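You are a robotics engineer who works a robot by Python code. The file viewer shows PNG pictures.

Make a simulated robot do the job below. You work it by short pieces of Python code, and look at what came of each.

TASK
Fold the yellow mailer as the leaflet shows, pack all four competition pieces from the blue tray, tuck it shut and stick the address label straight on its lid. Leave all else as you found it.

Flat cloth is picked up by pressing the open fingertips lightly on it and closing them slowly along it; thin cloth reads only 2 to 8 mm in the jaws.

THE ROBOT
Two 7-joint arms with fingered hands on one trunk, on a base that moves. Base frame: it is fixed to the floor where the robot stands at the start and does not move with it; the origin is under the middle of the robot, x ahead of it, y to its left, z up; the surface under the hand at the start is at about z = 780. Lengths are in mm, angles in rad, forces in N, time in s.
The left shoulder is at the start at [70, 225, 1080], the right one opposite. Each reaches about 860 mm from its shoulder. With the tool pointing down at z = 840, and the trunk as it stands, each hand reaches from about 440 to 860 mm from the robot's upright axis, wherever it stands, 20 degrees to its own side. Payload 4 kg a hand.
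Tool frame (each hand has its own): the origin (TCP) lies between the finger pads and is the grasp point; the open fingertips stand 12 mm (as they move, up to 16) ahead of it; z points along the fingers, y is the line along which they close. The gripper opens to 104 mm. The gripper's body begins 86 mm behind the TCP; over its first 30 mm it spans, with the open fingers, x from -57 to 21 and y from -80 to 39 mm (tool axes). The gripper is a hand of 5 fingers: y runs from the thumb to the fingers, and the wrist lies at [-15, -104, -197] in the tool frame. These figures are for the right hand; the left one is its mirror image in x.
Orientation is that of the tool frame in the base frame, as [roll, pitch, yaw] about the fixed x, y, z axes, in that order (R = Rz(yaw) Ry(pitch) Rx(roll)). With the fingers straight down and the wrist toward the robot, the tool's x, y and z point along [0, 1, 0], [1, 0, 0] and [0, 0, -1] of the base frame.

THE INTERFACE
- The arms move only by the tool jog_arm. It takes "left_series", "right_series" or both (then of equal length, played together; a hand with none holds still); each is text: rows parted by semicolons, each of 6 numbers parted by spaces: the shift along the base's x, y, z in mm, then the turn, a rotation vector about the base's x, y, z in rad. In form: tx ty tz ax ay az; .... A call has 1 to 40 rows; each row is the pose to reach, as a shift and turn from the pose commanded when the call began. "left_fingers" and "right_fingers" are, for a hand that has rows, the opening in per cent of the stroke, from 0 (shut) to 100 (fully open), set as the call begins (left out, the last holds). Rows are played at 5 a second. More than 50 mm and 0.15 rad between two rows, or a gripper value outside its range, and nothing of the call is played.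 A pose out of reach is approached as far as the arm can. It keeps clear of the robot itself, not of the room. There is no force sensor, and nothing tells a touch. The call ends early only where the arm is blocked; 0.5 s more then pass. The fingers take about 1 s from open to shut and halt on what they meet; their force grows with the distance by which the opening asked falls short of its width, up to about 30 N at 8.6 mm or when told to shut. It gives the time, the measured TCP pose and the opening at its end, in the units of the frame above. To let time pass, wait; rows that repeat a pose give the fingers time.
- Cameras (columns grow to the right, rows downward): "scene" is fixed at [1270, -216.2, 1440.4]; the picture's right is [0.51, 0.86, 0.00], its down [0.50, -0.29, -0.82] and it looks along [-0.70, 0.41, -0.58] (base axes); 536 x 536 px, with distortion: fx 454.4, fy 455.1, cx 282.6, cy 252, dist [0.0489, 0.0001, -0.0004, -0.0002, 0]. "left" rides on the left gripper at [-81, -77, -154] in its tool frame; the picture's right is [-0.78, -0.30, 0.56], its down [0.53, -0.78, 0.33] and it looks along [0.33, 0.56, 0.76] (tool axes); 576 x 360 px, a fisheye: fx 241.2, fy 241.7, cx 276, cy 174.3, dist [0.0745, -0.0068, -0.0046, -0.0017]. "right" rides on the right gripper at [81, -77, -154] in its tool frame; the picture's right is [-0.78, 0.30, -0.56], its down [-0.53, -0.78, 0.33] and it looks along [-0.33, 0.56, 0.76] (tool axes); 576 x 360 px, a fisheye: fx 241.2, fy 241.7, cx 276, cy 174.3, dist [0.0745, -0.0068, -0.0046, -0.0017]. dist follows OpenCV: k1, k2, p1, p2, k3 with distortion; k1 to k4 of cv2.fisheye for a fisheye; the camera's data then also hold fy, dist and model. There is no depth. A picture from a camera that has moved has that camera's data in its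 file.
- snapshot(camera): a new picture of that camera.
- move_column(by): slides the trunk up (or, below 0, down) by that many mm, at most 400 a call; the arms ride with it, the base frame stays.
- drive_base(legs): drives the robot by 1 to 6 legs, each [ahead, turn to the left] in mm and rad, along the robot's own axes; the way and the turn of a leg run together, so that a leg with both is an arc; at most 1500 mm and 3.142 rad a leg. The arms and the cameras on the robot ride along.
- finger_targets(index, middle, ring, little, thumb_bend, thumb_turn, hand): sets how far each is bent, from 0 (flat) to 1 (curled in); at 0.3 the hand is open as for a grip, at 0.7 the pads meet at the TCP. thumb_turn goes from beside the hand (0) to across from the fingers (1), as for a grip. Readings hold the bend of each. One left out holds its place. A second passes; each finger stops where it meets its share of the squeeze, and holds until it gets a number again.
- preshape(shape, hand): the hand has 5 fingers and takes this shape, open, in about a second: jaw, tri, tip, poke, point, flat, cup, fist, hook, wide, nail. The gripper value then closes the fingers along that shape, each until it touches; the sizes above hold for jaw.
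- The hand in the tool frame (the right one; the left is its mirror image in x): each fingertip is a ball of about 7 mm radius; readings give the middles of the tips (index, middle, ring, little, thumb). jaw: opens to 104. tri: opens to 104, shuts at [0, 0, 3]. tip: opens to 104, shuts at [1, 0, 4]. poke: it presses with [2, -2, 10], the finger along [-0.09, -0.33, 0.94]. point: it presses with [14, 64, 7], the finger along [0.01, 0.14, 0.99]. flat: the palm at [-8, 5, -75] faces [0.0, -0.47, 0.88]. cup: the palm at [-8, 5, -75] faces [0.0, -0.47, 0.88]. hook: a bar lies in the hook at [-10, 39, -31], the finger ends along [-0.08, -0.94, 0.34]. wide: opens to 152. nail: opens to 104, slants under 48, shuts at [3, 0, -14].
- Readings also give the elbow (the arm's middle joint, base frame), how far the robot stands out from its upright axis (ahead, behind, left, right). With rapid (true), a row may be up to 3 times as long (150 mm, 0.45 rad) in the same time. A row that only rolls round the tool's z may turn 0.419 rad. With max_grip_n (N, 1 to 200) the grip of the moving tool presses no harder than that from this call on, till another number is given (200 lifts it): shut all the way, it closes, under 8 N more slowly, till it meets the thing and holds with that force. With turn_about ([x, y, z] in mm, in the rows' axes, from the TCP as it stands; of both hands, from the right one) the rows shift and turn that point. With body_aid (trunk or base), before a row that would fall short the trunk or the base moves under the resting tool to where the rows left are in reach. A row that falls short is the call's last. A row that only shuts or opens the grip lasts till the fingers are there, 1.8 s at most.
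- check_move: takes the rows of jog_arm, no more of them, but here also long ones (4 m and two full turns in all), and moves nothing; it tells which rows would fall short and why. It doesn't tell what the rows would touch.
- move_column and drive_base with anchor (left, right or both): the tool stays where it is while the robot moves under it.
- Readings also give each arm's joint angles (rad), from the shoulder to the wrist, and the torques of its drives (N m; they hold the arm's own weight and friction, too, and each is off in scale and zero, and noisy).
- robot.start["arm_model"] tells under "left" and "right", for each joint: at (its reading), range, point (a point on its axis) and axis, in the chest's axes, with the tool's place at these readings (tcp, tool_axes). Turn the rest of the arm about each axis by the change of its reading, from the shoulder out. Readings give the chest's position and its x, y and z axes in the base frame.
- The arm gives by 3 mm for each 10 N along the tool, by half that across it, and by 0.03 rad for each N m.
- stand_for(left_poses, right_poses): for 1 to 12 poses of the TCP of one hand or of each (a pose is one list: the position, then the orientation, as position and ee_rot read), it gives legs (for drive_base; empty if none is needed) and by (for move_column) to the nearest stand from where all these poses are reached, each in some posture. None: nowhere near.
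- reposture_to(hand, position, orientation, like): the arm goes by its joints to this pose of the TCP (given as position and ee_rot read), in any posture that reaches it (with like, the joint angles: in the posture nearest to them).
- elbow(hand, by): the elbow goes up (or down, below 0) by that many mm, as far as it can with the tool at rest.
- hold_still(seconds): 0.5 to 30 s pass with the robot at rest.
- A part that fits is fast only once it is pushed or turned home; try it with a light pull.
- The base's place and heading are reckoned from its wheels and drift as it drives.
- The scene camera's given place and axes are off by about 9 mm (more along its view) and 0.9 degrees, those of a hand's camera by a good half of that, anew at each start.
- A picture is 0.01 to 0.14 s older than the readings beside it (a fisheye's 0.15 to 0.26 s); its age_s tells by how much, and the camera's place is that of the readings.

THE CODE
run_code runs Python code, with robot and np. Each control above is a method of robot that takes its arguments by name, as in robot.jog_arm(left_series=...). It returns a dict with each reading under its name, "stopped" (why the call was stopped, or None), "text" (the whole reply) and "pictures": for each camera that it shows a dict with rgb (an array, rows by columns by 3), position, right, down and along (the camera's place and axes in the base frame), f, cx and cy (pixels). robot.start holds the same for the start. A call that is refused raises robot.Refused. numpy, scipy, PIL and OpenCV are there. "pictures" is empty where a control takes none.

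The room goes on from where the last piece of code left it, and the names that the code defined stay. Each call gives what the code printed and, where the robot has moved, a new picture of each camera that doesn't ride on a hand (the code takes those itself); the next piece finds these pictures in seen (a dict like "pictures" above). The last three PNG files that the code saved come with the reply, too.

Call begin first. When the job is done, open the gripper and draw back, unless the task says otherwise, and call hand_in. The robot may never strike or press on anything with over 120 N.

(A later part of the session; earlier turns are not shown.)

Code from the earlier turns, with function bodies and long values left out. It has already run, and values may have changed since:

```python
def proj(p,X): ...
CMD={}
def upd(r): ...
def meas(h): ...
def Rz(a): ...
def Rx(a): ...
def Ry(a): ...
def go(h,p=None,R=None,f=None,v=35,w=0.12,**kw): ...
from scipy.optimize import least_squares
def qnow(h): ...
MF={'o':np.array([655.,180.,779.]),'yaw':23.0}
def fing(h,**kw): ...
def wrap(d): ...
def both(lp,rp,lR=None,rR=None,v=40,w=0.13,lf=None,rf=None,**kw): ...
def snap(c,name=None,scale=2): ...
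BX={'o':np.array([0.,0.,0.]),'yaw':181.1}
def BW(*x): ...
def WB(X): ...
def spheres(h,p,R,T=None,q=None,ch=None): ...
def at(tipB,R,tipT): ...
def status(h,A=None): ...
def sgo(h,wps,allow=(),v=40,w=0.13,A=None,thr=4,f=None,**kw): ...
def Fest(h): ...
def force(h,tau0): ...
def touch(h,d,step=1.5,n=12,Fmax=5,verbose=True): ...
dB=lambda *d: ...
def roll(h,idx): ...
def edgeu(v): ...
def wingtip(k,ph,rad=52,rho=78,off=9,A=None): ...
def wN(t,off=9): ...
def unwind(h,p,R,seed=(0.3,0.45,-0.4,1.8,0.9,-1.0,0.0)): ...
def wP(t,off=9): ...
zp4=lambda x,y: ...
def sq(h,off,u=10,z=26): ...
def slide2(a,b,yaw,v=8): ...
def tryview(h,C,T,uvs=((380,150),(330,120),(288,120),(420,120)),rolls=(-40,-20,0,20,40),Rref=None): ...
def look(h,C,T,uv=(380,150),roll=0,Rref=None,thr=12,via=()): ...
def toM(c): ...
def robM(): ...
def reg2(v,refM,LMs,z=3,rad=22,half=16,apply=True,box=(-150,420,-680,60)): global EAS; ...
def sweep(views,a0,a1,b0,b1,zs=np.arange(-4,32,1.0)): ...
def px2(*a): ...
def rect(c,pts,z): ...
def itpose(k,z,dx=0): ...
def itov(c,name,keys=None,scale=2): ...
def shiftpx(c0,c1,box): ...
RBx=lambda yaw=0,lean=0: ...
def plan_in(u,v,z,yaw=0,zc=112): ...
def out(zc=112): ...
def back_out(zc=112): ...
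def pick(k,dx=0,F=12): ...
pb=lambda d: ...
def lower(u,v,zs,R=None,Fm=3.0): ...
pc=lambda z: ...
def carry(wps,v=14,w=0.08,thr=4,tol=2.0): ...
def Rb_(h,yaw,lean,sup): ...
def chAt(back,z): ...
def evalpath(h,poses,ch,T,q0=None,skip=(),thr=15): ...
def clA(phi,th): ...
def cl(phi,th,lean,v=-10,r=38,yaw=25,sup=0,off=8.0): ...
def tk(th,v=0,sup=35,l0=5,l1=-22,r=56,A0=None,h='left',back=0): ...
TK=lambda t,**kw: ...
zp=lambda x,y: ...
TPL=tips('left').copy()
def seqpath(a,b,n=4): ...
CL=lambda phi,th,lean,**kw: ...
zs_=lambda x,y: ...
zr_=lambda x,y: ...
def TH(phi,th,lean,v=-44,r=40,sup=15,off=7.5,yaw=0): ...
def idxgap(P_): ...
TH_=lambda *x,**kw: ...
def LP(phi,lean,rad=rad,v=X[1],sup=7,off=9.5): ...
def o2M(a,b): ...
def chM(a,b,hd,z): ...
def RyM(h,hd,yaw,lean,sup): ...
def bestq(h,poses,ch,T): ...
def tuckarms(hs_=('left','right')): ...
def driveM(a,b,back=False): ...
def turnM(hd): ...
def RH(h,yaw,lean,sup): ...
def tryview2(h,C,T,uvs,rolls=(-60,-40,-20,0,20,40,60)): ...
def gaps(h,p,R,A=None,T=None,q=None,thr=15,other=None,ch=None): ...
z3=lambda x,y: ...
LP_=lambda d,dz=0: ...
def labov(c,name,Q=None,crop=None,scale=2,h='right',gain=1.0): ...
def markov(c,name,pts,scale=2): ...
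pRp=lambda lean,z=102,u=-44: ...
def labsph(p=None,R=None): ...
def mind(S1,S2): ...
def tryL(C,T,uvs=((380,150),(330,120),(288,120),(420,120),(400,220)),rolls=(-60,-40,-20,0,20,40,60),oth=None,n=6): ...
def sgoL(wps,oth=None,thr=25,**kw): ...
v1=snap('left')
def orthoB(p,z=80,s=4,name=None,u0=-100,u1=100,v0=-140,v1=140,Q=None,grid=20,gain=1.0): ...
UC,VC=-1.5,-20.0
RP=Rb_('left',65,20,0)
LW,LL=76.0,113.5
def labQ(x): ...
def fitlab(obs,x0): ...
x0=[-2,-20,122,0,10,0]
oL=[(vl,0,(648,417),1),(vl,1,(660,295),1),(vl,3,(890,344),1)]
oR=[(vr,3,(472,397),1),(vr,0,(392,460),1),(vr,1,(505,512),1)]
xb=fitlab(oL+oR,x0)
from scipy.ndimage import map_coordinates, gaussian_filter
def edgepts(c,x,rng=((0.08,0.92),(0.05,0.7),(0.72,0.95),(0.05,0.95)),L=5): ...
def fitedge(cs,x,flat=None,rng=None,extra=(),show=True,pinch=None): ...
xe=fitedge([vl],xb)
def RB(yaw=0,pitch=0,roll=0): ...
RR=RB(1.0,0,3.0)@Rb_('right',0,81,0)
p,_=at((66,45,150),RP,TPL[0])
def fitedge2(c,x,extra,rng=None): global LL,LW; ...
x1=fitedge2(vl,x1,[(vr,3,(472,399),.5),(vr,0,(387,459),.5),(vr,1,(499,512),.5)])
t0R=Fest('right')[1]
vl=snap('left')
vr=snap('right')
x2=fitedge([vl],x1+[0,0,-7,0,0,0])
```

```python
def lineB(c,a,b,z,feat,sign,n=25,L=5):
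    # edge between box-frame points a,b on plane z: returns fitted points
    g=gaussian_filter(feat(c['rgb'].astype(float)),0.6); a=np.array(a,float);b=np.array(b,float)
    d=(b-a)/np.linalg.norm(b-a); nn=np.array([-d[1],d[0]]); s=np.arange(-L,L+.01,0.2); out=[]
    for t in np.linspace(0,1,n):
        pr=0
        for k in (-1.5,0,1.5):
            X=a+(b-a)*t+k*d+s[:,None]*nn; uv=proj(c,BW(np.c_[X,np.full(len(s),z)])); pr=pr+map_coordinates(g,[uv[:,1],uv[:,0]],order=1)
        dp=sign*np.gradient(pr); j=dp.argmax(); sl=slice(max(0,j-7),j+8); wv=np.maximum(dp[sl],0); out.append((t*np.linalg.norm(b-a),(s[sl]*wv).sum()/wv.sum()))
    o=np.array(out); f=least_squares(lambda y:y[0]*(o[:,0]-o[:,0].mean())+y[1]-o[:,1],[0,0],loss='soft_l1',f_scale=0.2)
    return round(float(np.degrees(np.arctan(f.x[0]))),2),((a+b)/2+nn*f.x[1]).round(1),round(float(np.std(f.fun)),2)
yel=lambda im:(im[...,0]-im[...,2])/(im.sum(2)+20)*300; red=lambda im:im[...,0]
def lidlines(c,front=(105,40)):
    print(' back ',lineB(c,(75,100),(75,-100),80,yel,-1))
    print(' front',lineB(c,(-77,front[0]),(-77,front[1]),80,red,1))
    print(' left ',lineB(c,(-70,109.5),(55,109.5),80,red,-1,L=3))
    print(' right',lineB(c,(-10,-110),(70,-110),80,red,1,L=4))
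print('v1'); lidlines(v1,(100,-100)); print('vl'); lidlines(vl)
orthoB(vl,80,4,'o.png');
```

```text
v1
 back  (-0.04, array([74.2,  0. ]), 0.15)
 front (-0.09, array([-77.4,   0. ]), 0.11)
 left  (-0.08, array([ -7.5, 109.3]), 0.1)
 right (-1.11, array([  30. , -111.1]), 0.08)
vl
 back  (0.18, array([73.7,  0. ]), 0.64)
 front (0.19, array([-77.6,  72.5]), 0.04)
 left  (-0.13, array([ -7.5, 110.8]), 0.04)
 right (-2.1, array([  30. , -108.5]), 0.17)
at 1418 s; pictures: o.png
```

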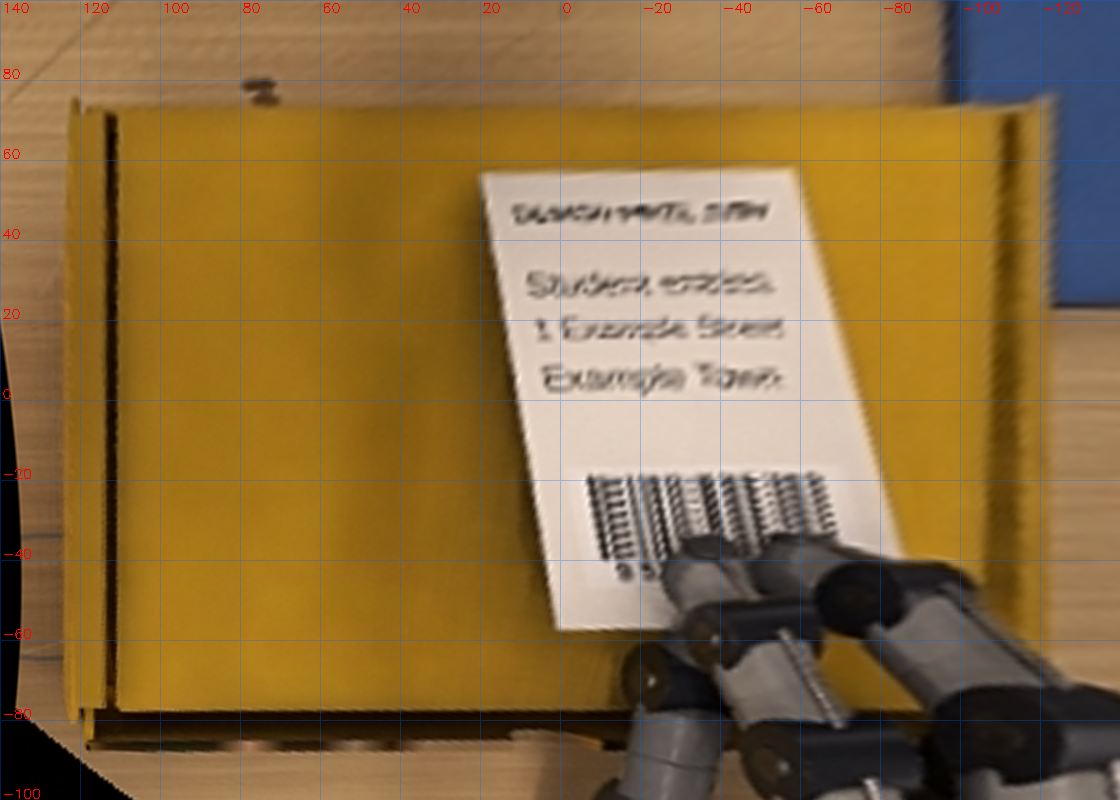

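```python
RR=RB(-0.9,0,0)@CMD['right'][1]
go('right',CMD['right'][0]+dB(0,-0.3,0),RR); upd(robot.hold_still(seconds=0.5))
vl=snap('left'); x3=fitedge([vl],x2+[0,-1,0,-.9,0,0])
if abs(x3[3])<0.8:
    for k in range(2):
        go('right',CMD['right'][0]+dB(0,0,-3),v=1.5); upd(robot.hold_still(seconds=0.5))
        vl=snap('left'); x3=fitedge([vl],x3+[0,0,-2,0,0,0]); print(force('right',t0R),WB(meas('right')[0]))
vr=snap('right')
labov(vl,'l0.png',BW(labQ(x3)),crop=(290,70,530,250),scale=5)
labov(vr,'r0.png',None,crop=(150,160,370,320),scale=5,gain=1.6)
print(gaps('right',*meas('right'),None,None,qnow('right'),15))
```

```text
right t 1418.4 pos [665.  403.6 887.9] err [0.65 0.85 2.6 ] rot err [0.004, -0.003, 0.005] w 0.0 elb [1035.5, 689.6, 941.5]
edge fit [ -1.1 -19.4  95.5  -0.4  12.6   2.6] n [64] rms 0.1 [[55.3, 19.0, 84.7], [54.0, -58.6, 81.3], [-57.4, -57.8, 106.2], [-56.1, 19.8, 109.7]]
right t 1419.6 pos [665.  404.4 883.5] err [0.65 1.65 1.2 ] rot err [0.005, -0.002, 0.002] w 0.0 elb [1037.5, 689.4, 942.1]
edge fit [ -0.7 -19.7  93.1  -0.6  11.8   2.4] n [64] rms 0.09 [[55.9, 18.5, 83.1], [54.4, -59.1, 79.9], [-57.3, -57.9, 103.2], [-55.9, 19.7, 106.3]]
[-0.97 -0.16  0.56] [-49.48 -19.17 104.3 ]
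right t 1420.9 pos [665.4 404.5 881.9] err [1.05 1.75 2.6 ] rot err [0.004, -0.001, 0.003] w 0.0 elb [1036.2, 688.7, 942.9]
edge fit [ -1.3 -20.   92.   -0.1  11.    1.7] n [64] rms 0.09 [[55.0, 18.7, 82.3], [54.5, -58.9, 80.0], [-57.6, -58.8, 101.7], [-57.1, 18.9, 104.0]]
[ 0.14 -0.28  4.76] [-49.89 -19.17 102.6 ]
{'front': ('t1', 7.6), 'lid': ('t1', 8.4), 'tuck': ('t1', 8.6)}
at 1421 s; pictures: scene, l0.png, r0.png
```

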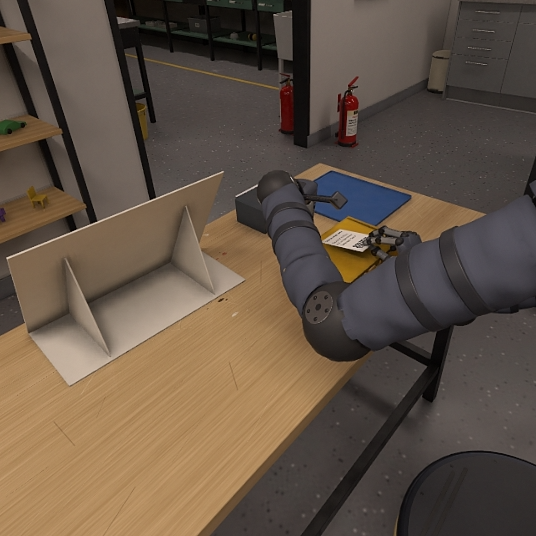

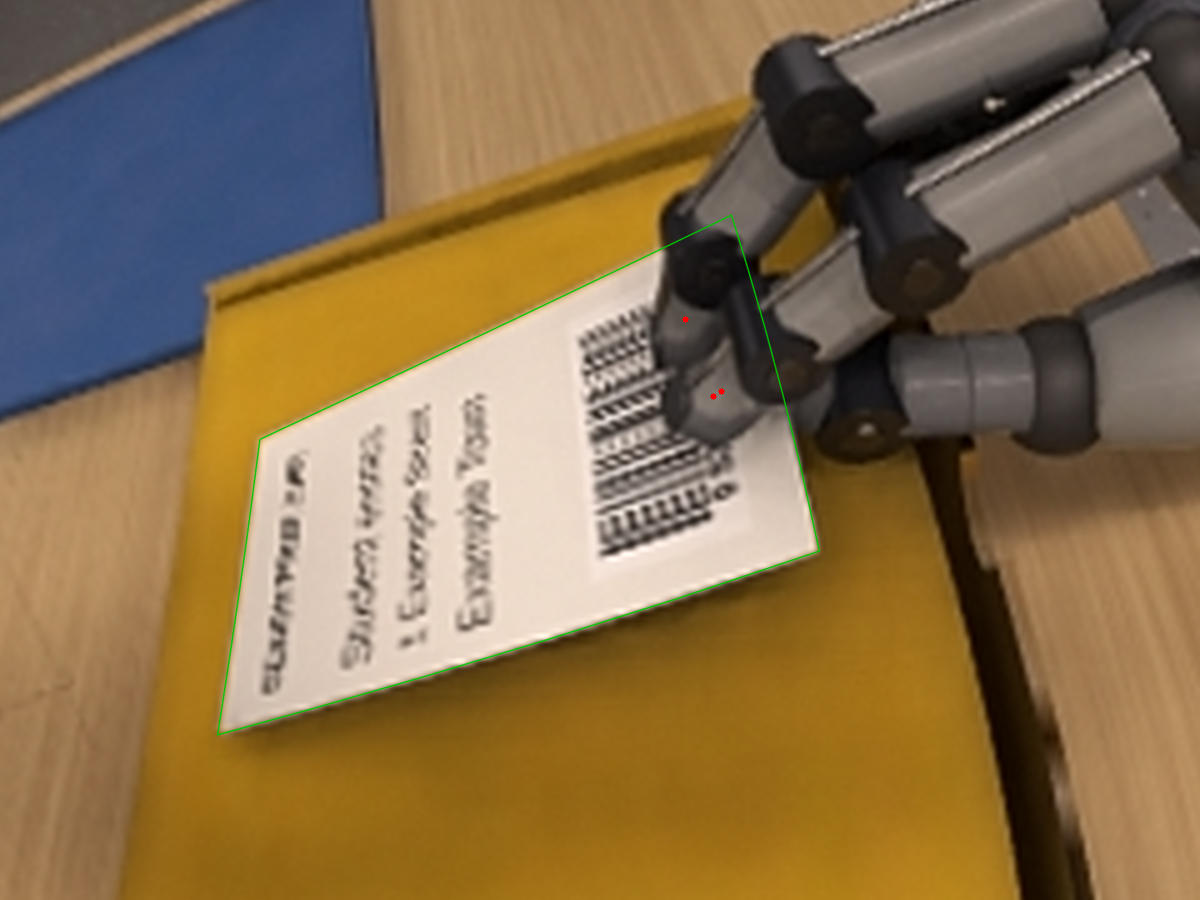

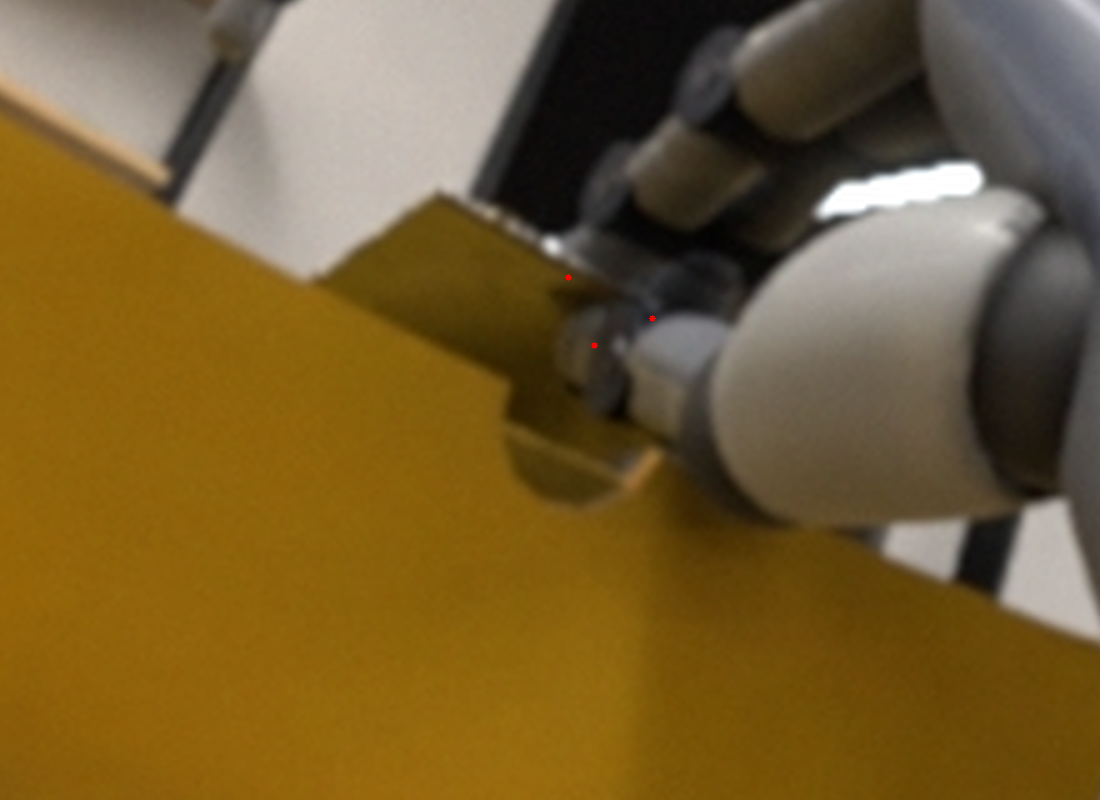

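```python
go('right',CMD['right'][0]+dB(0,0,1.5),v=1.5); print(force('right',t0R))
p1,_=at((46,-20,135),RP,TPL[0]); p2,_=at((44,-20,101),RP,TPL[0])
X2=spheres('right',*meas('right'),None,qnow('right'))
sgoL([(p1,RP)],oth=X2,thr=25,v=20)
sgoL([(p2,RP)],oth=X2,thr=25,v=8); upd(robot.hold_still(seconds=0.5))
status('left')
vl=snap('left'); vr=snap('right')
RNG=((0.05,0.3),(0.15,0.7),(0.72,0.95),(0.05,0.95))
x4=fitedge([vl],x3,rng=RNG)
labov(vl,'l0.png',BW(labQ(x4)),crop=(200,70,520,310),scale=4)
labov(vr,'r0.png',None,crop=(150,160,370,320),scale=5,gain=1.6)
```

```text
right t 1421.8 pos [665.3 404.4 882. ] err [0.95 1.65 1.2 ] rot err [0.005, -0.006, 0.004] w 0.0 elb [1039.3, 689.8, 940.4]
[-0.25  0.37  1.48]
min to right ('t1', 'f02', 75)
left t 1423.1 pos [570.7 381.7 914.4] err [-1.14  0.8  -2.75] rot err [-0.005, -0.004, -0.001] w 0.2 elb [935.2, 97.9, 1048.3]
min to right ('t0', 'f02', 56)
left t 1424.5 pos [571.  382.8 883.6] err [-2.78  1.45  0.45] rot err [-0.004, -0.004, -0.002] w 0.2 elb [941.2, 105.3, 1042.2]
left tipB [ 45.3 -21.  101.8] thumbB [ 33.9  -6.8 142.3] q [ 0.74  0.24 -0.96  1.28  1.24 -0.72 -0.64] elb [-234.  200.  263.] {}
edge fit [ -0.9 -21.1  93.3  -1.4  10.8  -1.3] n [53] rms 0.13 [[55.9, 16.4, 81.8], [54.4, -61.2, 83.5], [-57.7, -58.5, 104.9], [-56.2, 19.1, 103.1]]
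at 1425 s; pictures: scene, l0.png, r0.png
```

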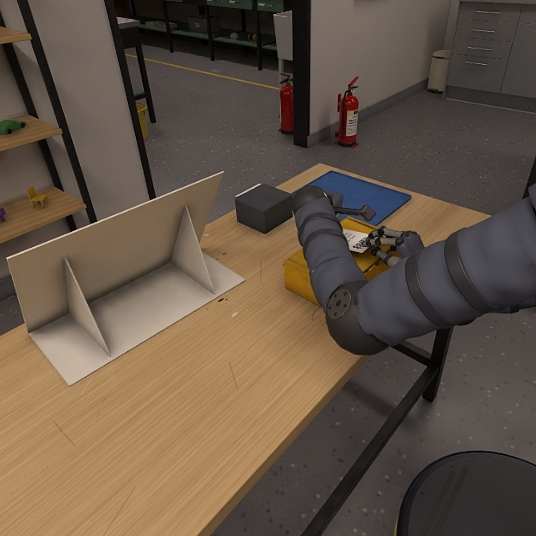

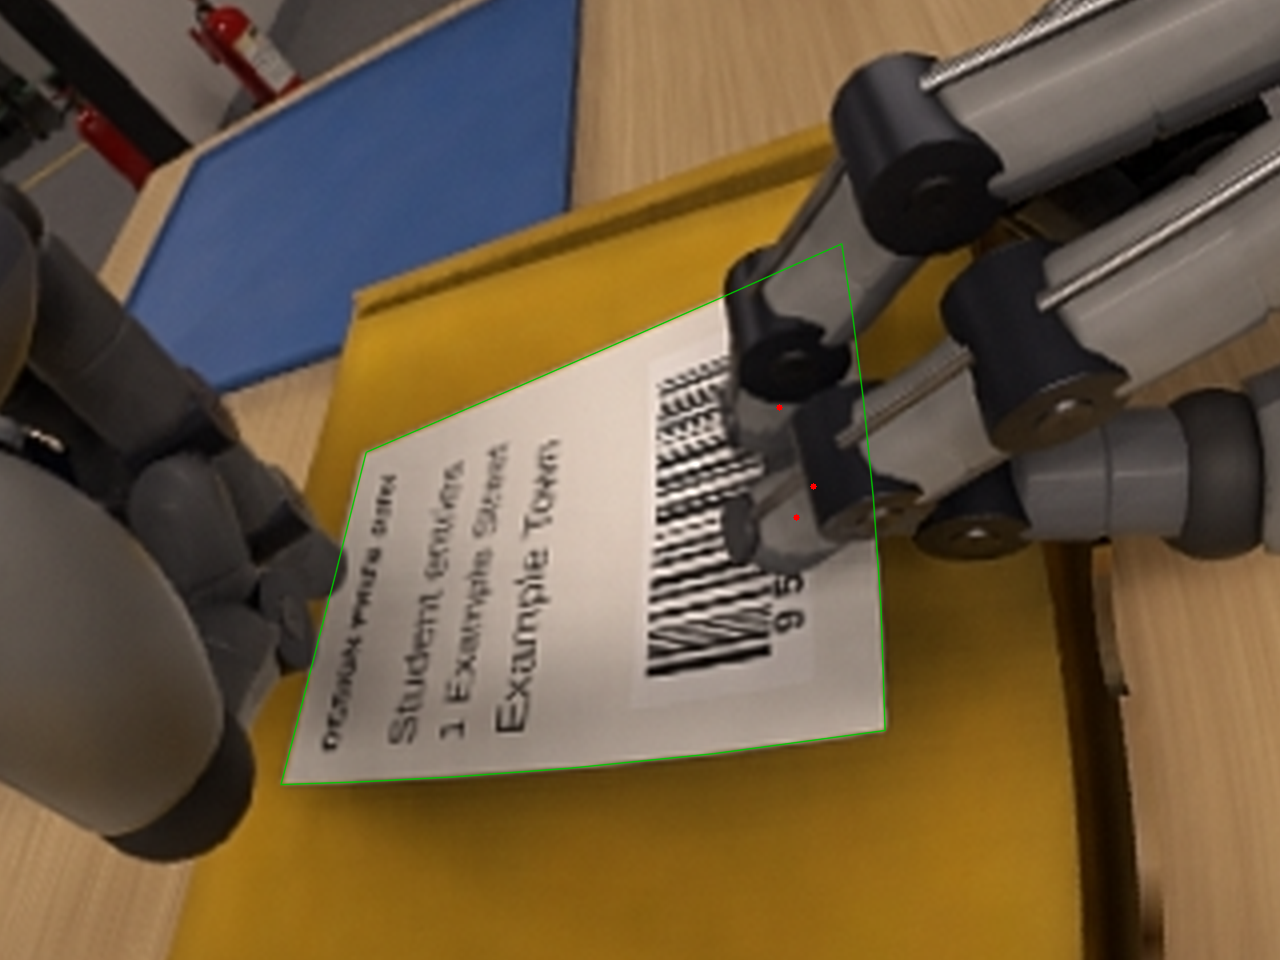

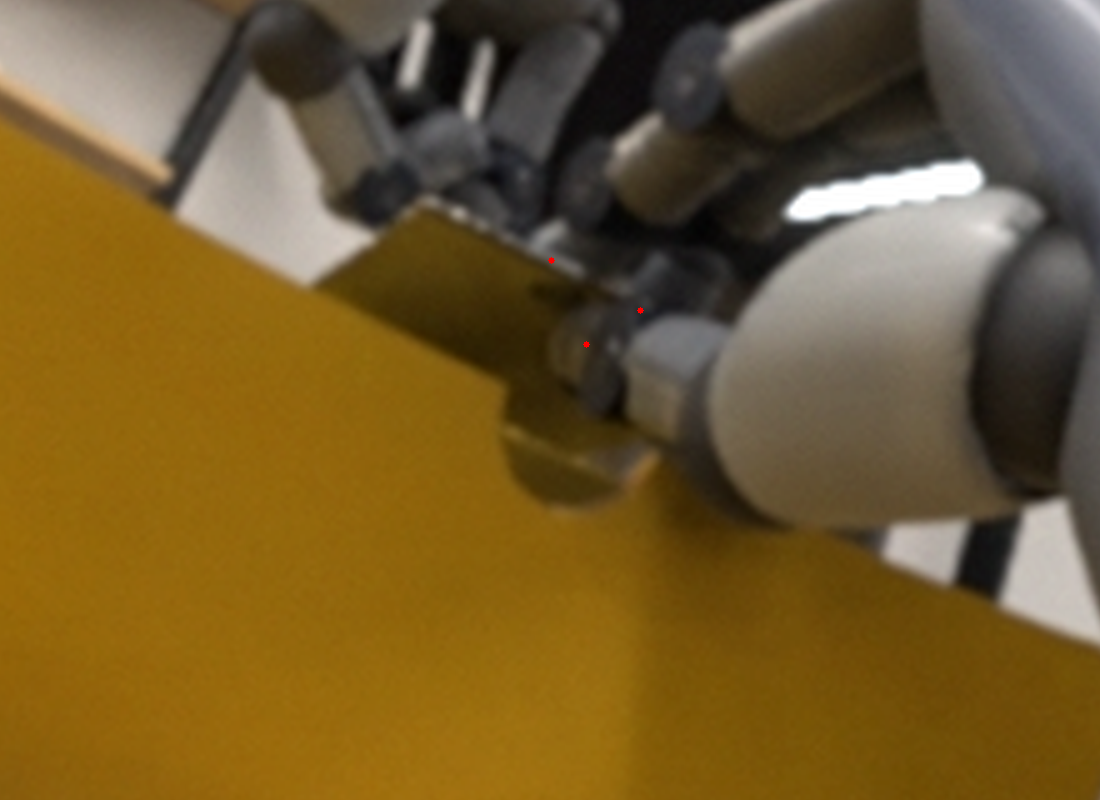

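```python
print(' back ',lineB(vl,(74,-70),(74,-105),80,yel,-1)); print(' front',lineB(vl,(-77,60),(-77,5),80,red,1))
t0L=Fest('left')[1]
go('left',CMD['left'][0]+dB(-1,0,-5),v=2.5,quiet=True)
f=touch('left',(0,0,-1),step=1.3,n=9,Fmax=2.5)
upd(robot.hold_still(seconds=0.5)); print(force('left',t0L),force('right',t0R)); status('left')
vl=snap('left'); vr=snap('right')
x5=fitedge([vl],x4,rng=RNG); print(' front',lineB(vl,(-77,60),(-77,5),80,red,1))
labov(vl,'l0.png',BW(labQ(x5)),crop=(200,70,520,310),scale=4)
orthoB(vl,80,4,'o.png');
```

```text
back  (3.29, array([ 75.3, -87.5]), 0.19)
 front (-0.11, array([-77.1,  32.5]), 0.05)
0 cmdM [  28.6 -176.6   97.6] F [ 2.4 -1.4  0.2] dtips [0. 0. 0. 0. 0.]
1 cmdM [  28.6 -176.6   96.3] F [ 1.2 -0.5  0.8] dtips [0. 0. 0. 0. 0.]
2 cmdM [  28.6 -176.6   95. ] F [ 2.4 -0.6  0.5] dtips [0. 0. 0. 0. 0.]
3 cmdM [  28.6 -176.6   93.7] F [ 1.7 -0.4  2. ] dtips [1.8 0.  0.  0.  0. ]
4 cmdM [  28.6 -176.6   92.4] F [ 2.1 -1.6  3.1] dtips [1.7 0.  0.  0.  0. ]
[ 4.01 -3.15  0.3 ] [-2.72  0.32  1.45]
left tipB [ 45.3 -20.4  88. ] thumbB [ 33.6  -6.2 129. ] q [ 0.73  0.23 -0.96  1.25  1.25 -0.7  -0.68] elb [-238.  195.  255.] {'lid': ('f02', -0.1)}
edge fit [ -1.7 -19.4  92.3  -1.6  12.    0.7] n [45] rms 0.12 [[55.3, 17.9, 80.9], [52.9, -59.8, 79.9], [-58.7, -56.7, 103.7], [-56.4, 20.9, 104.6]]
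 front (-0.11, array([-77.6,  32.5]), 0.04)
at 1430 s; pictures: scene, l0.png, o.png
```

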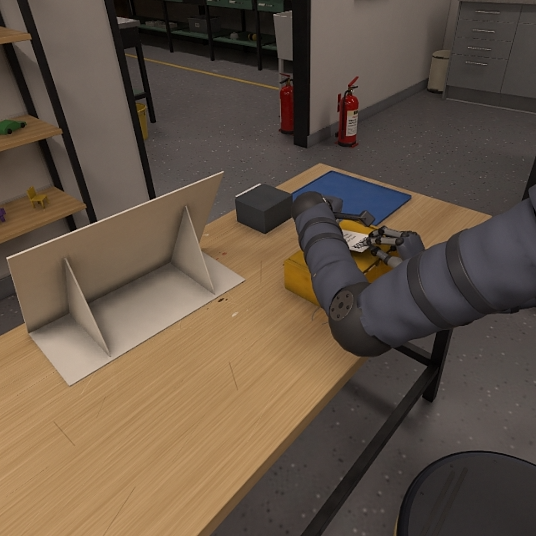

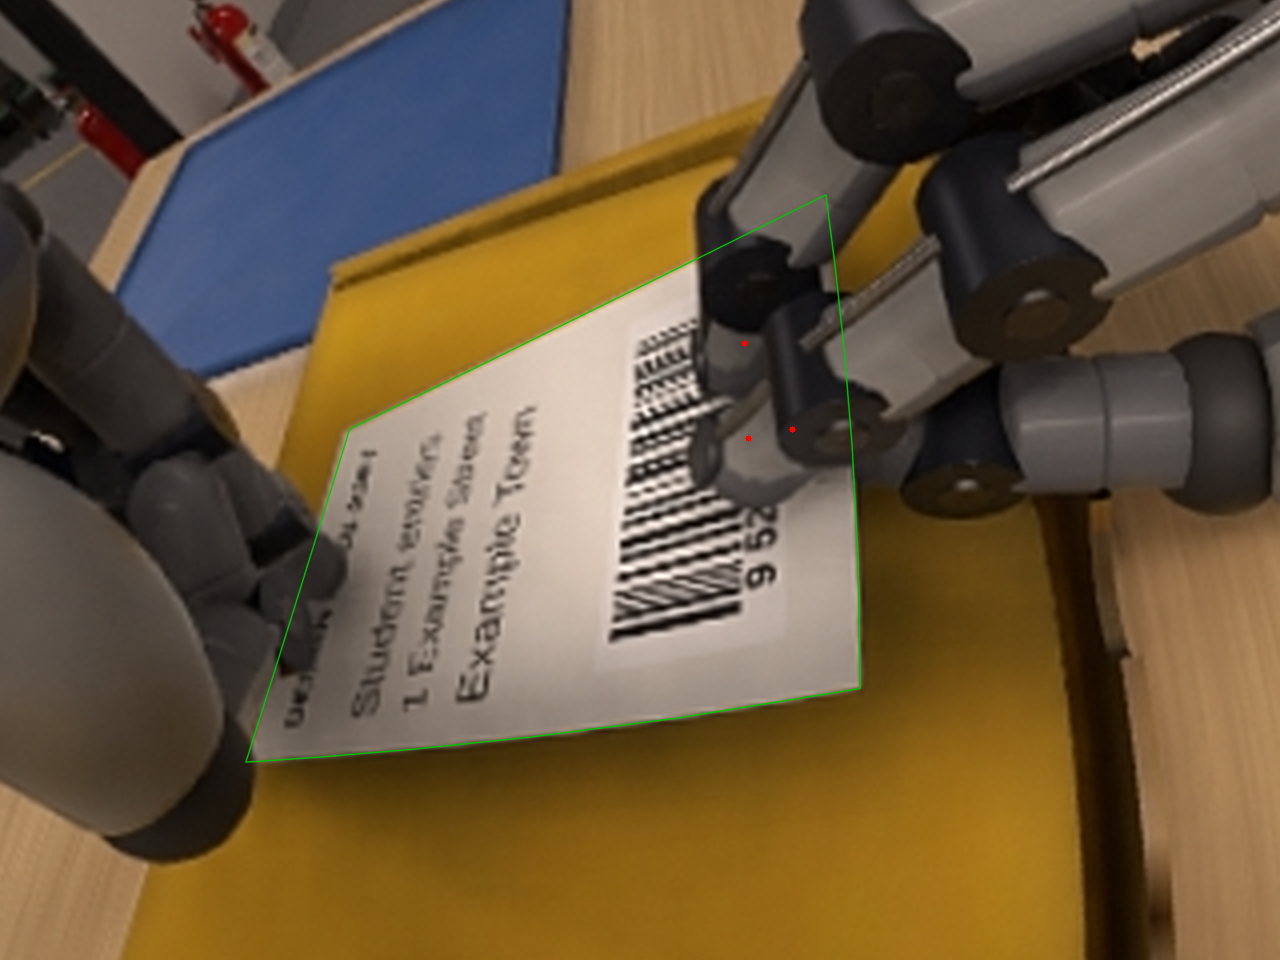

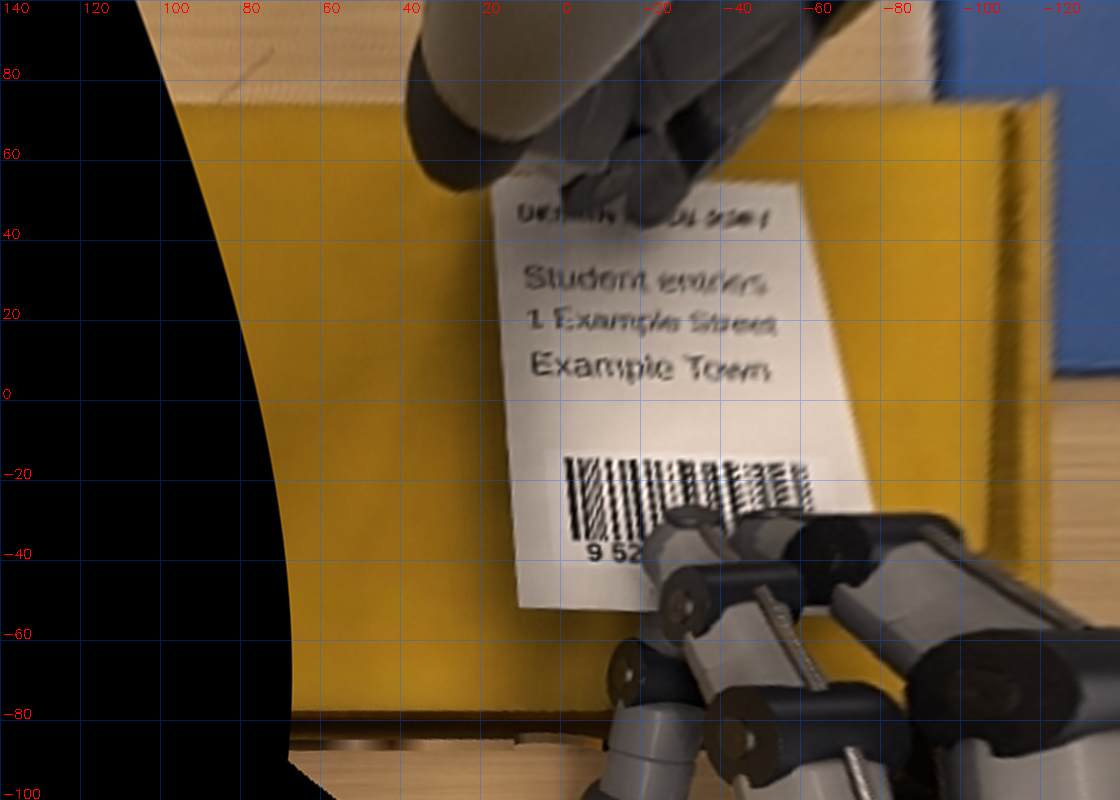

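```python
def swing(deg):
    c=BW(45,-20,80); p,R=CMD['right']; Rr_=Rz(deg)
    go('right',c+Rr_@(p-c),Rr_@R,v=1.2,quiet=True); upd(robot.hold_still(seconds=0.6))
swing(1.5)
vl=snap('left'); x6=fitedge([vl],x5+[0,-1.2,0,1.2,0,0],rng=RNG); print(force('left',t0L),force('right',t0R),WB(meas('right')[0]))
upd(robot.hold_still(seconds=1.0)); vl=snap('left'); x6=fitedge([vl],x6,rng=RNG)
print(' front',lineB(vl,(-77,60),(-77,5),80,red,1))
orthoB(vl,80,4,'o.png');
```

```text
edge fit [ -1.  -21.1  91.6  -0.3  11.7   0.5] n [45] rms 0.12 [[55.2, 17.5, 80.3], [54.7, -60.2, 79.6], [-57.1, -59.7, 102.9], [-56.6, 17.9, 103.6]]
[0.23 1.25 3.58] [-1.28  1.04  2.3 ] [-49.05 -21.73 102.2 ]
edge fit [ -1.1 -21.2  91.7  -0.2  11.8   0.6] n [45] rms 0.1 [[55.0, 17.4, 80.4], [54.6, -60.2, 79.7], [-57.2, -59.8, 103.0], [-56.7, 17.9, 103.7]]
 front (-0.07, array([-77. ,  32.5]), 0.06)
at 1433 s; pictures: scene, o.png
```

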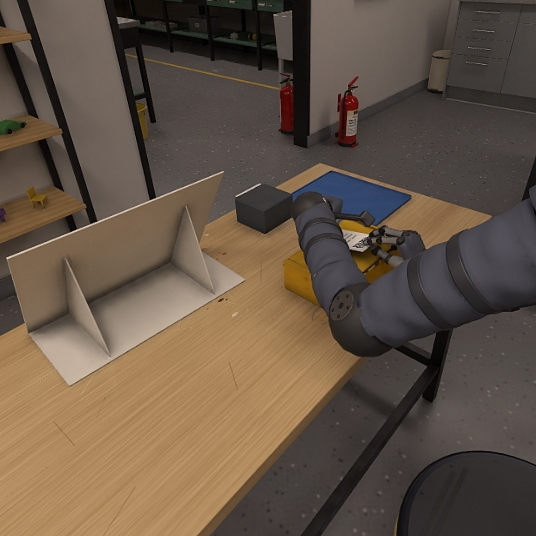

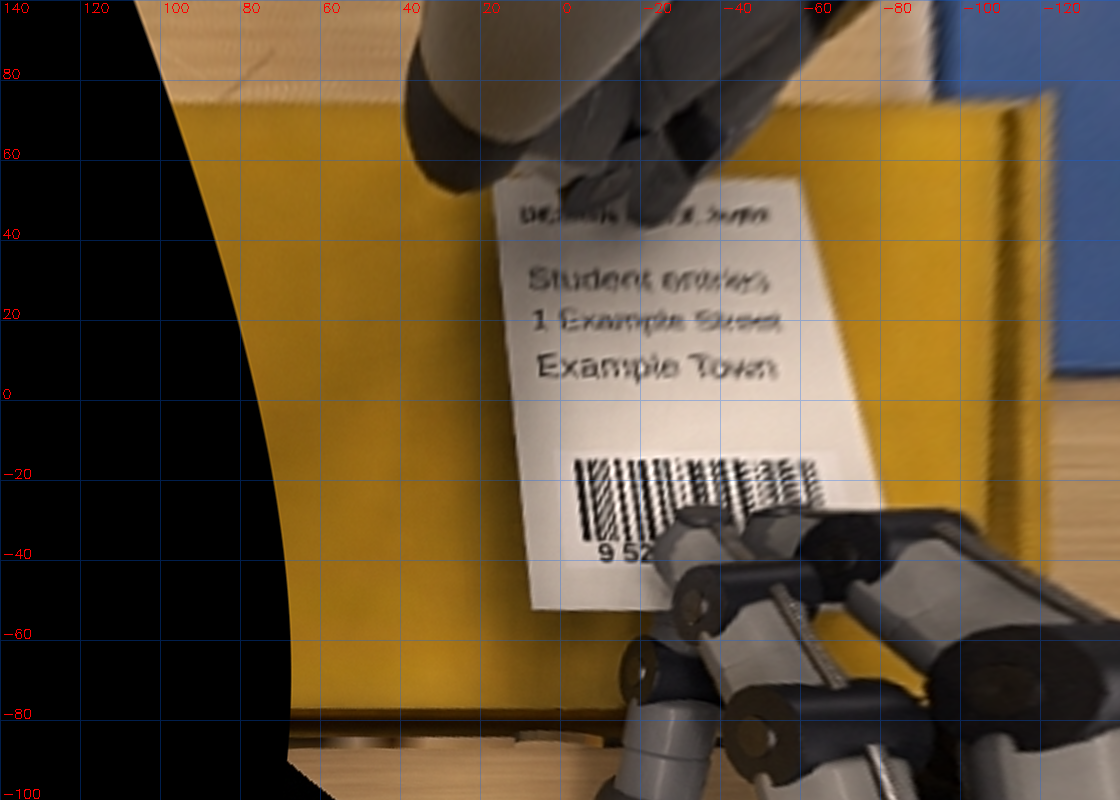

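```python
go('left',CMD['left'][0]+dB(0,0,-1),quiet=True)
r=fing('right',index=0.6,middle=0.6); print(r['stopped'],r['right_bend'],r['right_fingertips'])
upd(robot.hold_still(seconds=0.5))
print(force('left',t0L),force('right',t0R))
vl=snap('left'); x7=fitedge([vl],x6,rng=RNG); vr=snap('right')
labov(vl,'l0.png',BW(labQ(x7)),crop=(200,70,520,310),scale=4)
labov(vr,'r0.png',None,crop=(150,160,370,320),scale=5,gain=1.6)
```

```text
None [0.62, 0.61, 1.0, 1.0, 0.71, 1.0] [[8.8, 17.4, 3.8], [-7.9, 19.2, 4.1], [-26.1, -3.9, -66.5], [-36.4, -5.3, -71.2], [-0.4, -4.1, 2.5]]
[0.13 1.3  3.4 ] [-2.11  0.49  2.35]
edge fit [ -0.5 -20.9  94.6  -0.4  13.4   0.8] n [43] rms 0.12 [[55.5, 17.5, 81.8], [54.6, -60.1, 80.8], [-56.4, -59.3, 107.3], [-55.6, 18.3, 108.4]]
at 1436 s; pictures: scene, l0.png, r0.png
```

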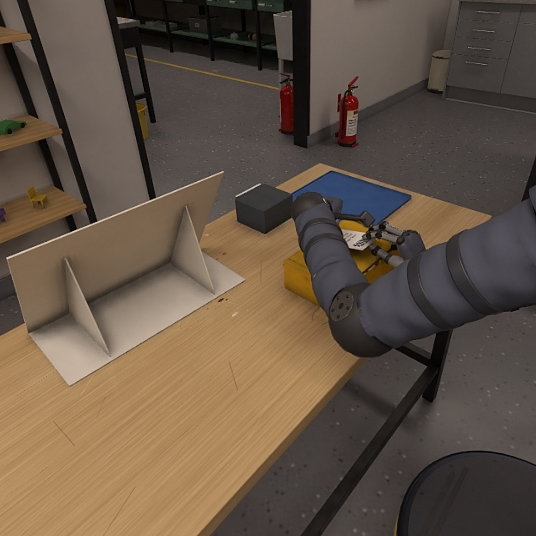

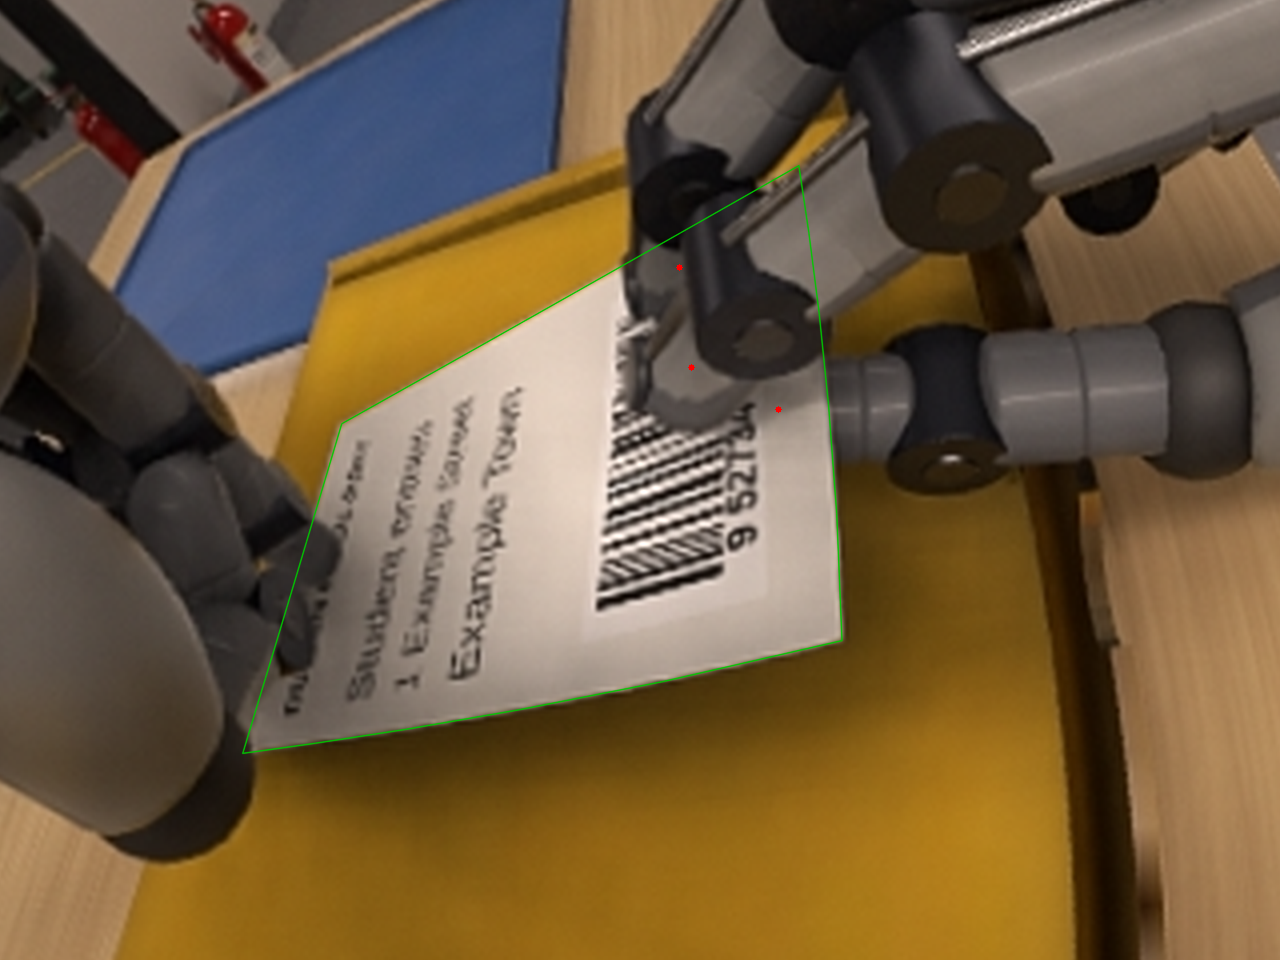

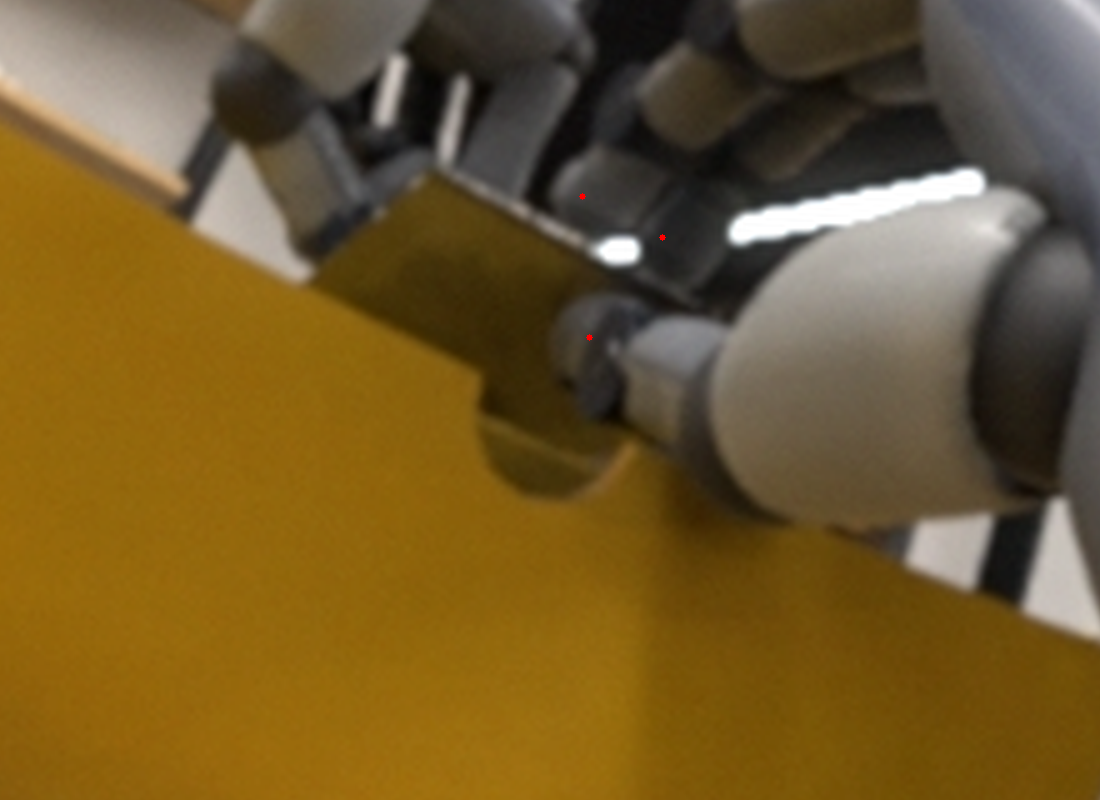

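```python
go('right',CMD['right'][0]+dB(-8,0,0.5),v=1.5,quiet=True); upd(robot.hold_still(seconds=0.5))
vl=snap('left'); x8=fitedge([vl],x7,rng=RNG); print(force('left',t0L),force('right',t0R))
vr=snap('right')
labov(vl,'l0.png',BW(labQ(x8)),crop=(200,70,520,310),scale=4)
labov(vr,'r0.png',None,crop=(150,160,370,320),scale=5,gain=1.6)
```

```text
edge fit [ -0.2 -22.3  91.5  -0.5  12.6  -0.5] n [43] rms 0.12 [[55.8, 16.0, 78.7], [55.2, -61.7, 79.4], [-56.2, -60.7, 104.3], [-55.6, 17.0, 103.6]]
[0.81 0.21 2.34] [-0.93  0.14  0.08]
at 1438 s; pictures: scene, l0.png, r0.png
```

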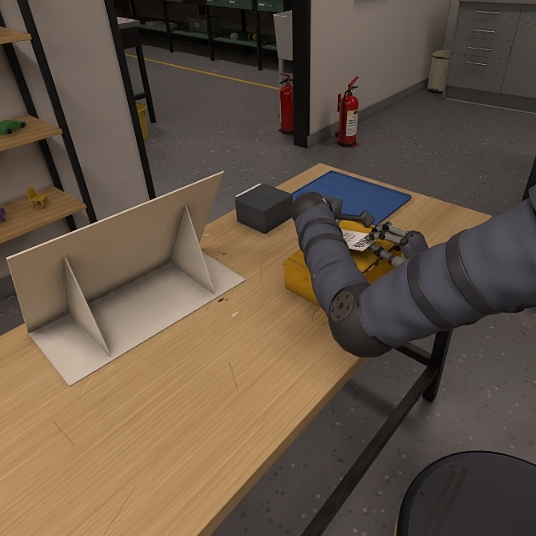

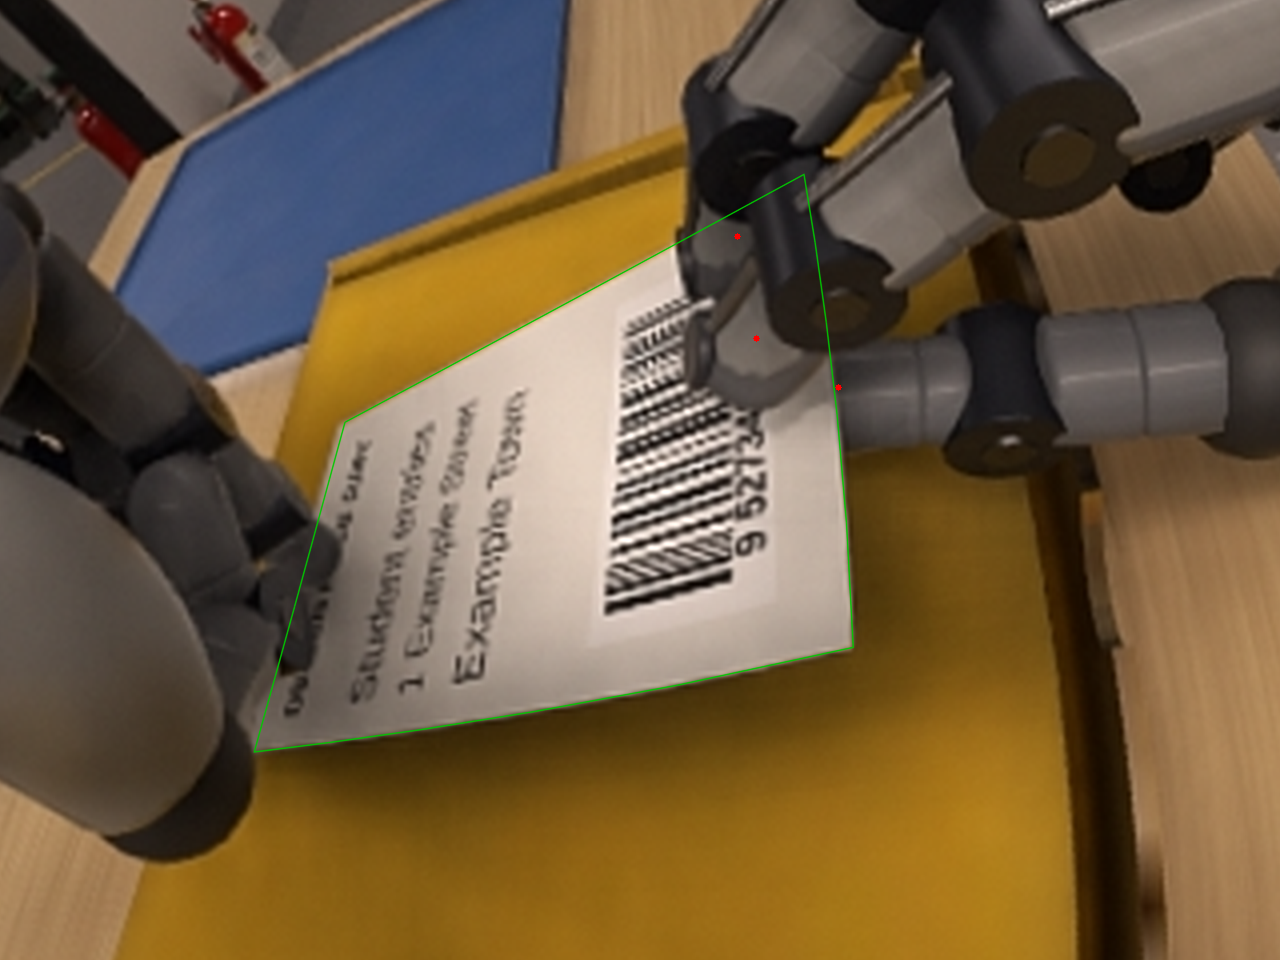

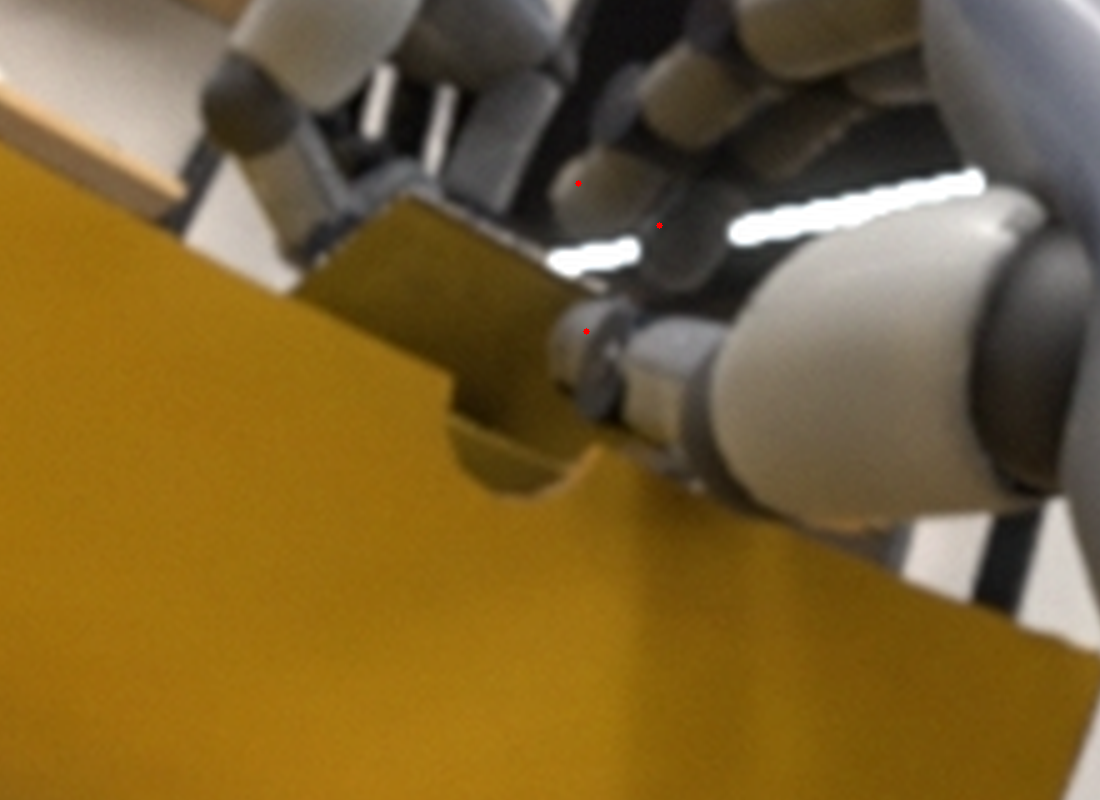

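```python
pr=CMD['right'][0].copy(); pl=CMD['left'][0].copy()
print(gaps('right',pr+dB(-3,0,-4),CMD['right'][1],None,None,None,15))
both(pl+dB(0,0,-0.8),pr+dB(-3,0,-4),v=1.5,quiet=True); print(force('left',t0L),force('right',t0R))
vl=snap('left'); x8=fitedge([vl],x8+[0,0,-2,0,-2,0],rng=RNG)
both(pl+dB(0,0,-1.5),pr+dB(-24,0,-4),v=1.5,quiet=True); upd(robot.hold_still(seconds=1.0))
print(force('left',t0L),force('right',t0R))
vl=snap('left'); vr=snap('right')
RNG2=((0.05,0.3),(0.15,0.9),(0.6,0.95),(0.05,0.9))
x9=fitedge([vl],[-1.5,-21.5,80,-0.4,0,0],rng=RNG2)
labov(vl,'l0.png',BW(labQ(x9)),crop=(200,70,520,310),scale=4)
orthoB(vl,80,4,'o.png');
```

```text
{'front': ('t1', 3.0), 'lid': ('t2', 5.6), 'tuck': ('t1', 5.7)}
[2.   1.45 5.16] [ 0.38 -0.63  2.73]
edge fit [ -2.3 -21.8  92.5  -0.4  11.3   0.8] n [44] rms 0.11 [[54.1, 16.7, 81.8], [53.3, -61.0, 80.8], [-58.7, -60.2, 103.2], [-57.9, 17.5, 104.2]]
[0.26 0.24 2.83] [ 0.61 -0.17  1.06]
edge fit [ -2.6 -23.8  78.5  -0.4  -2.1   0.3] n [49] rms 0.12 [[54.7, 14.7, 80.8], [54.2, -63.0, 80.4], [-59.9, -62.3, 76.3], [-59.4, 15.4, 76.6]]
at 1443 s; pictures: scene, l0.png, o.png
```

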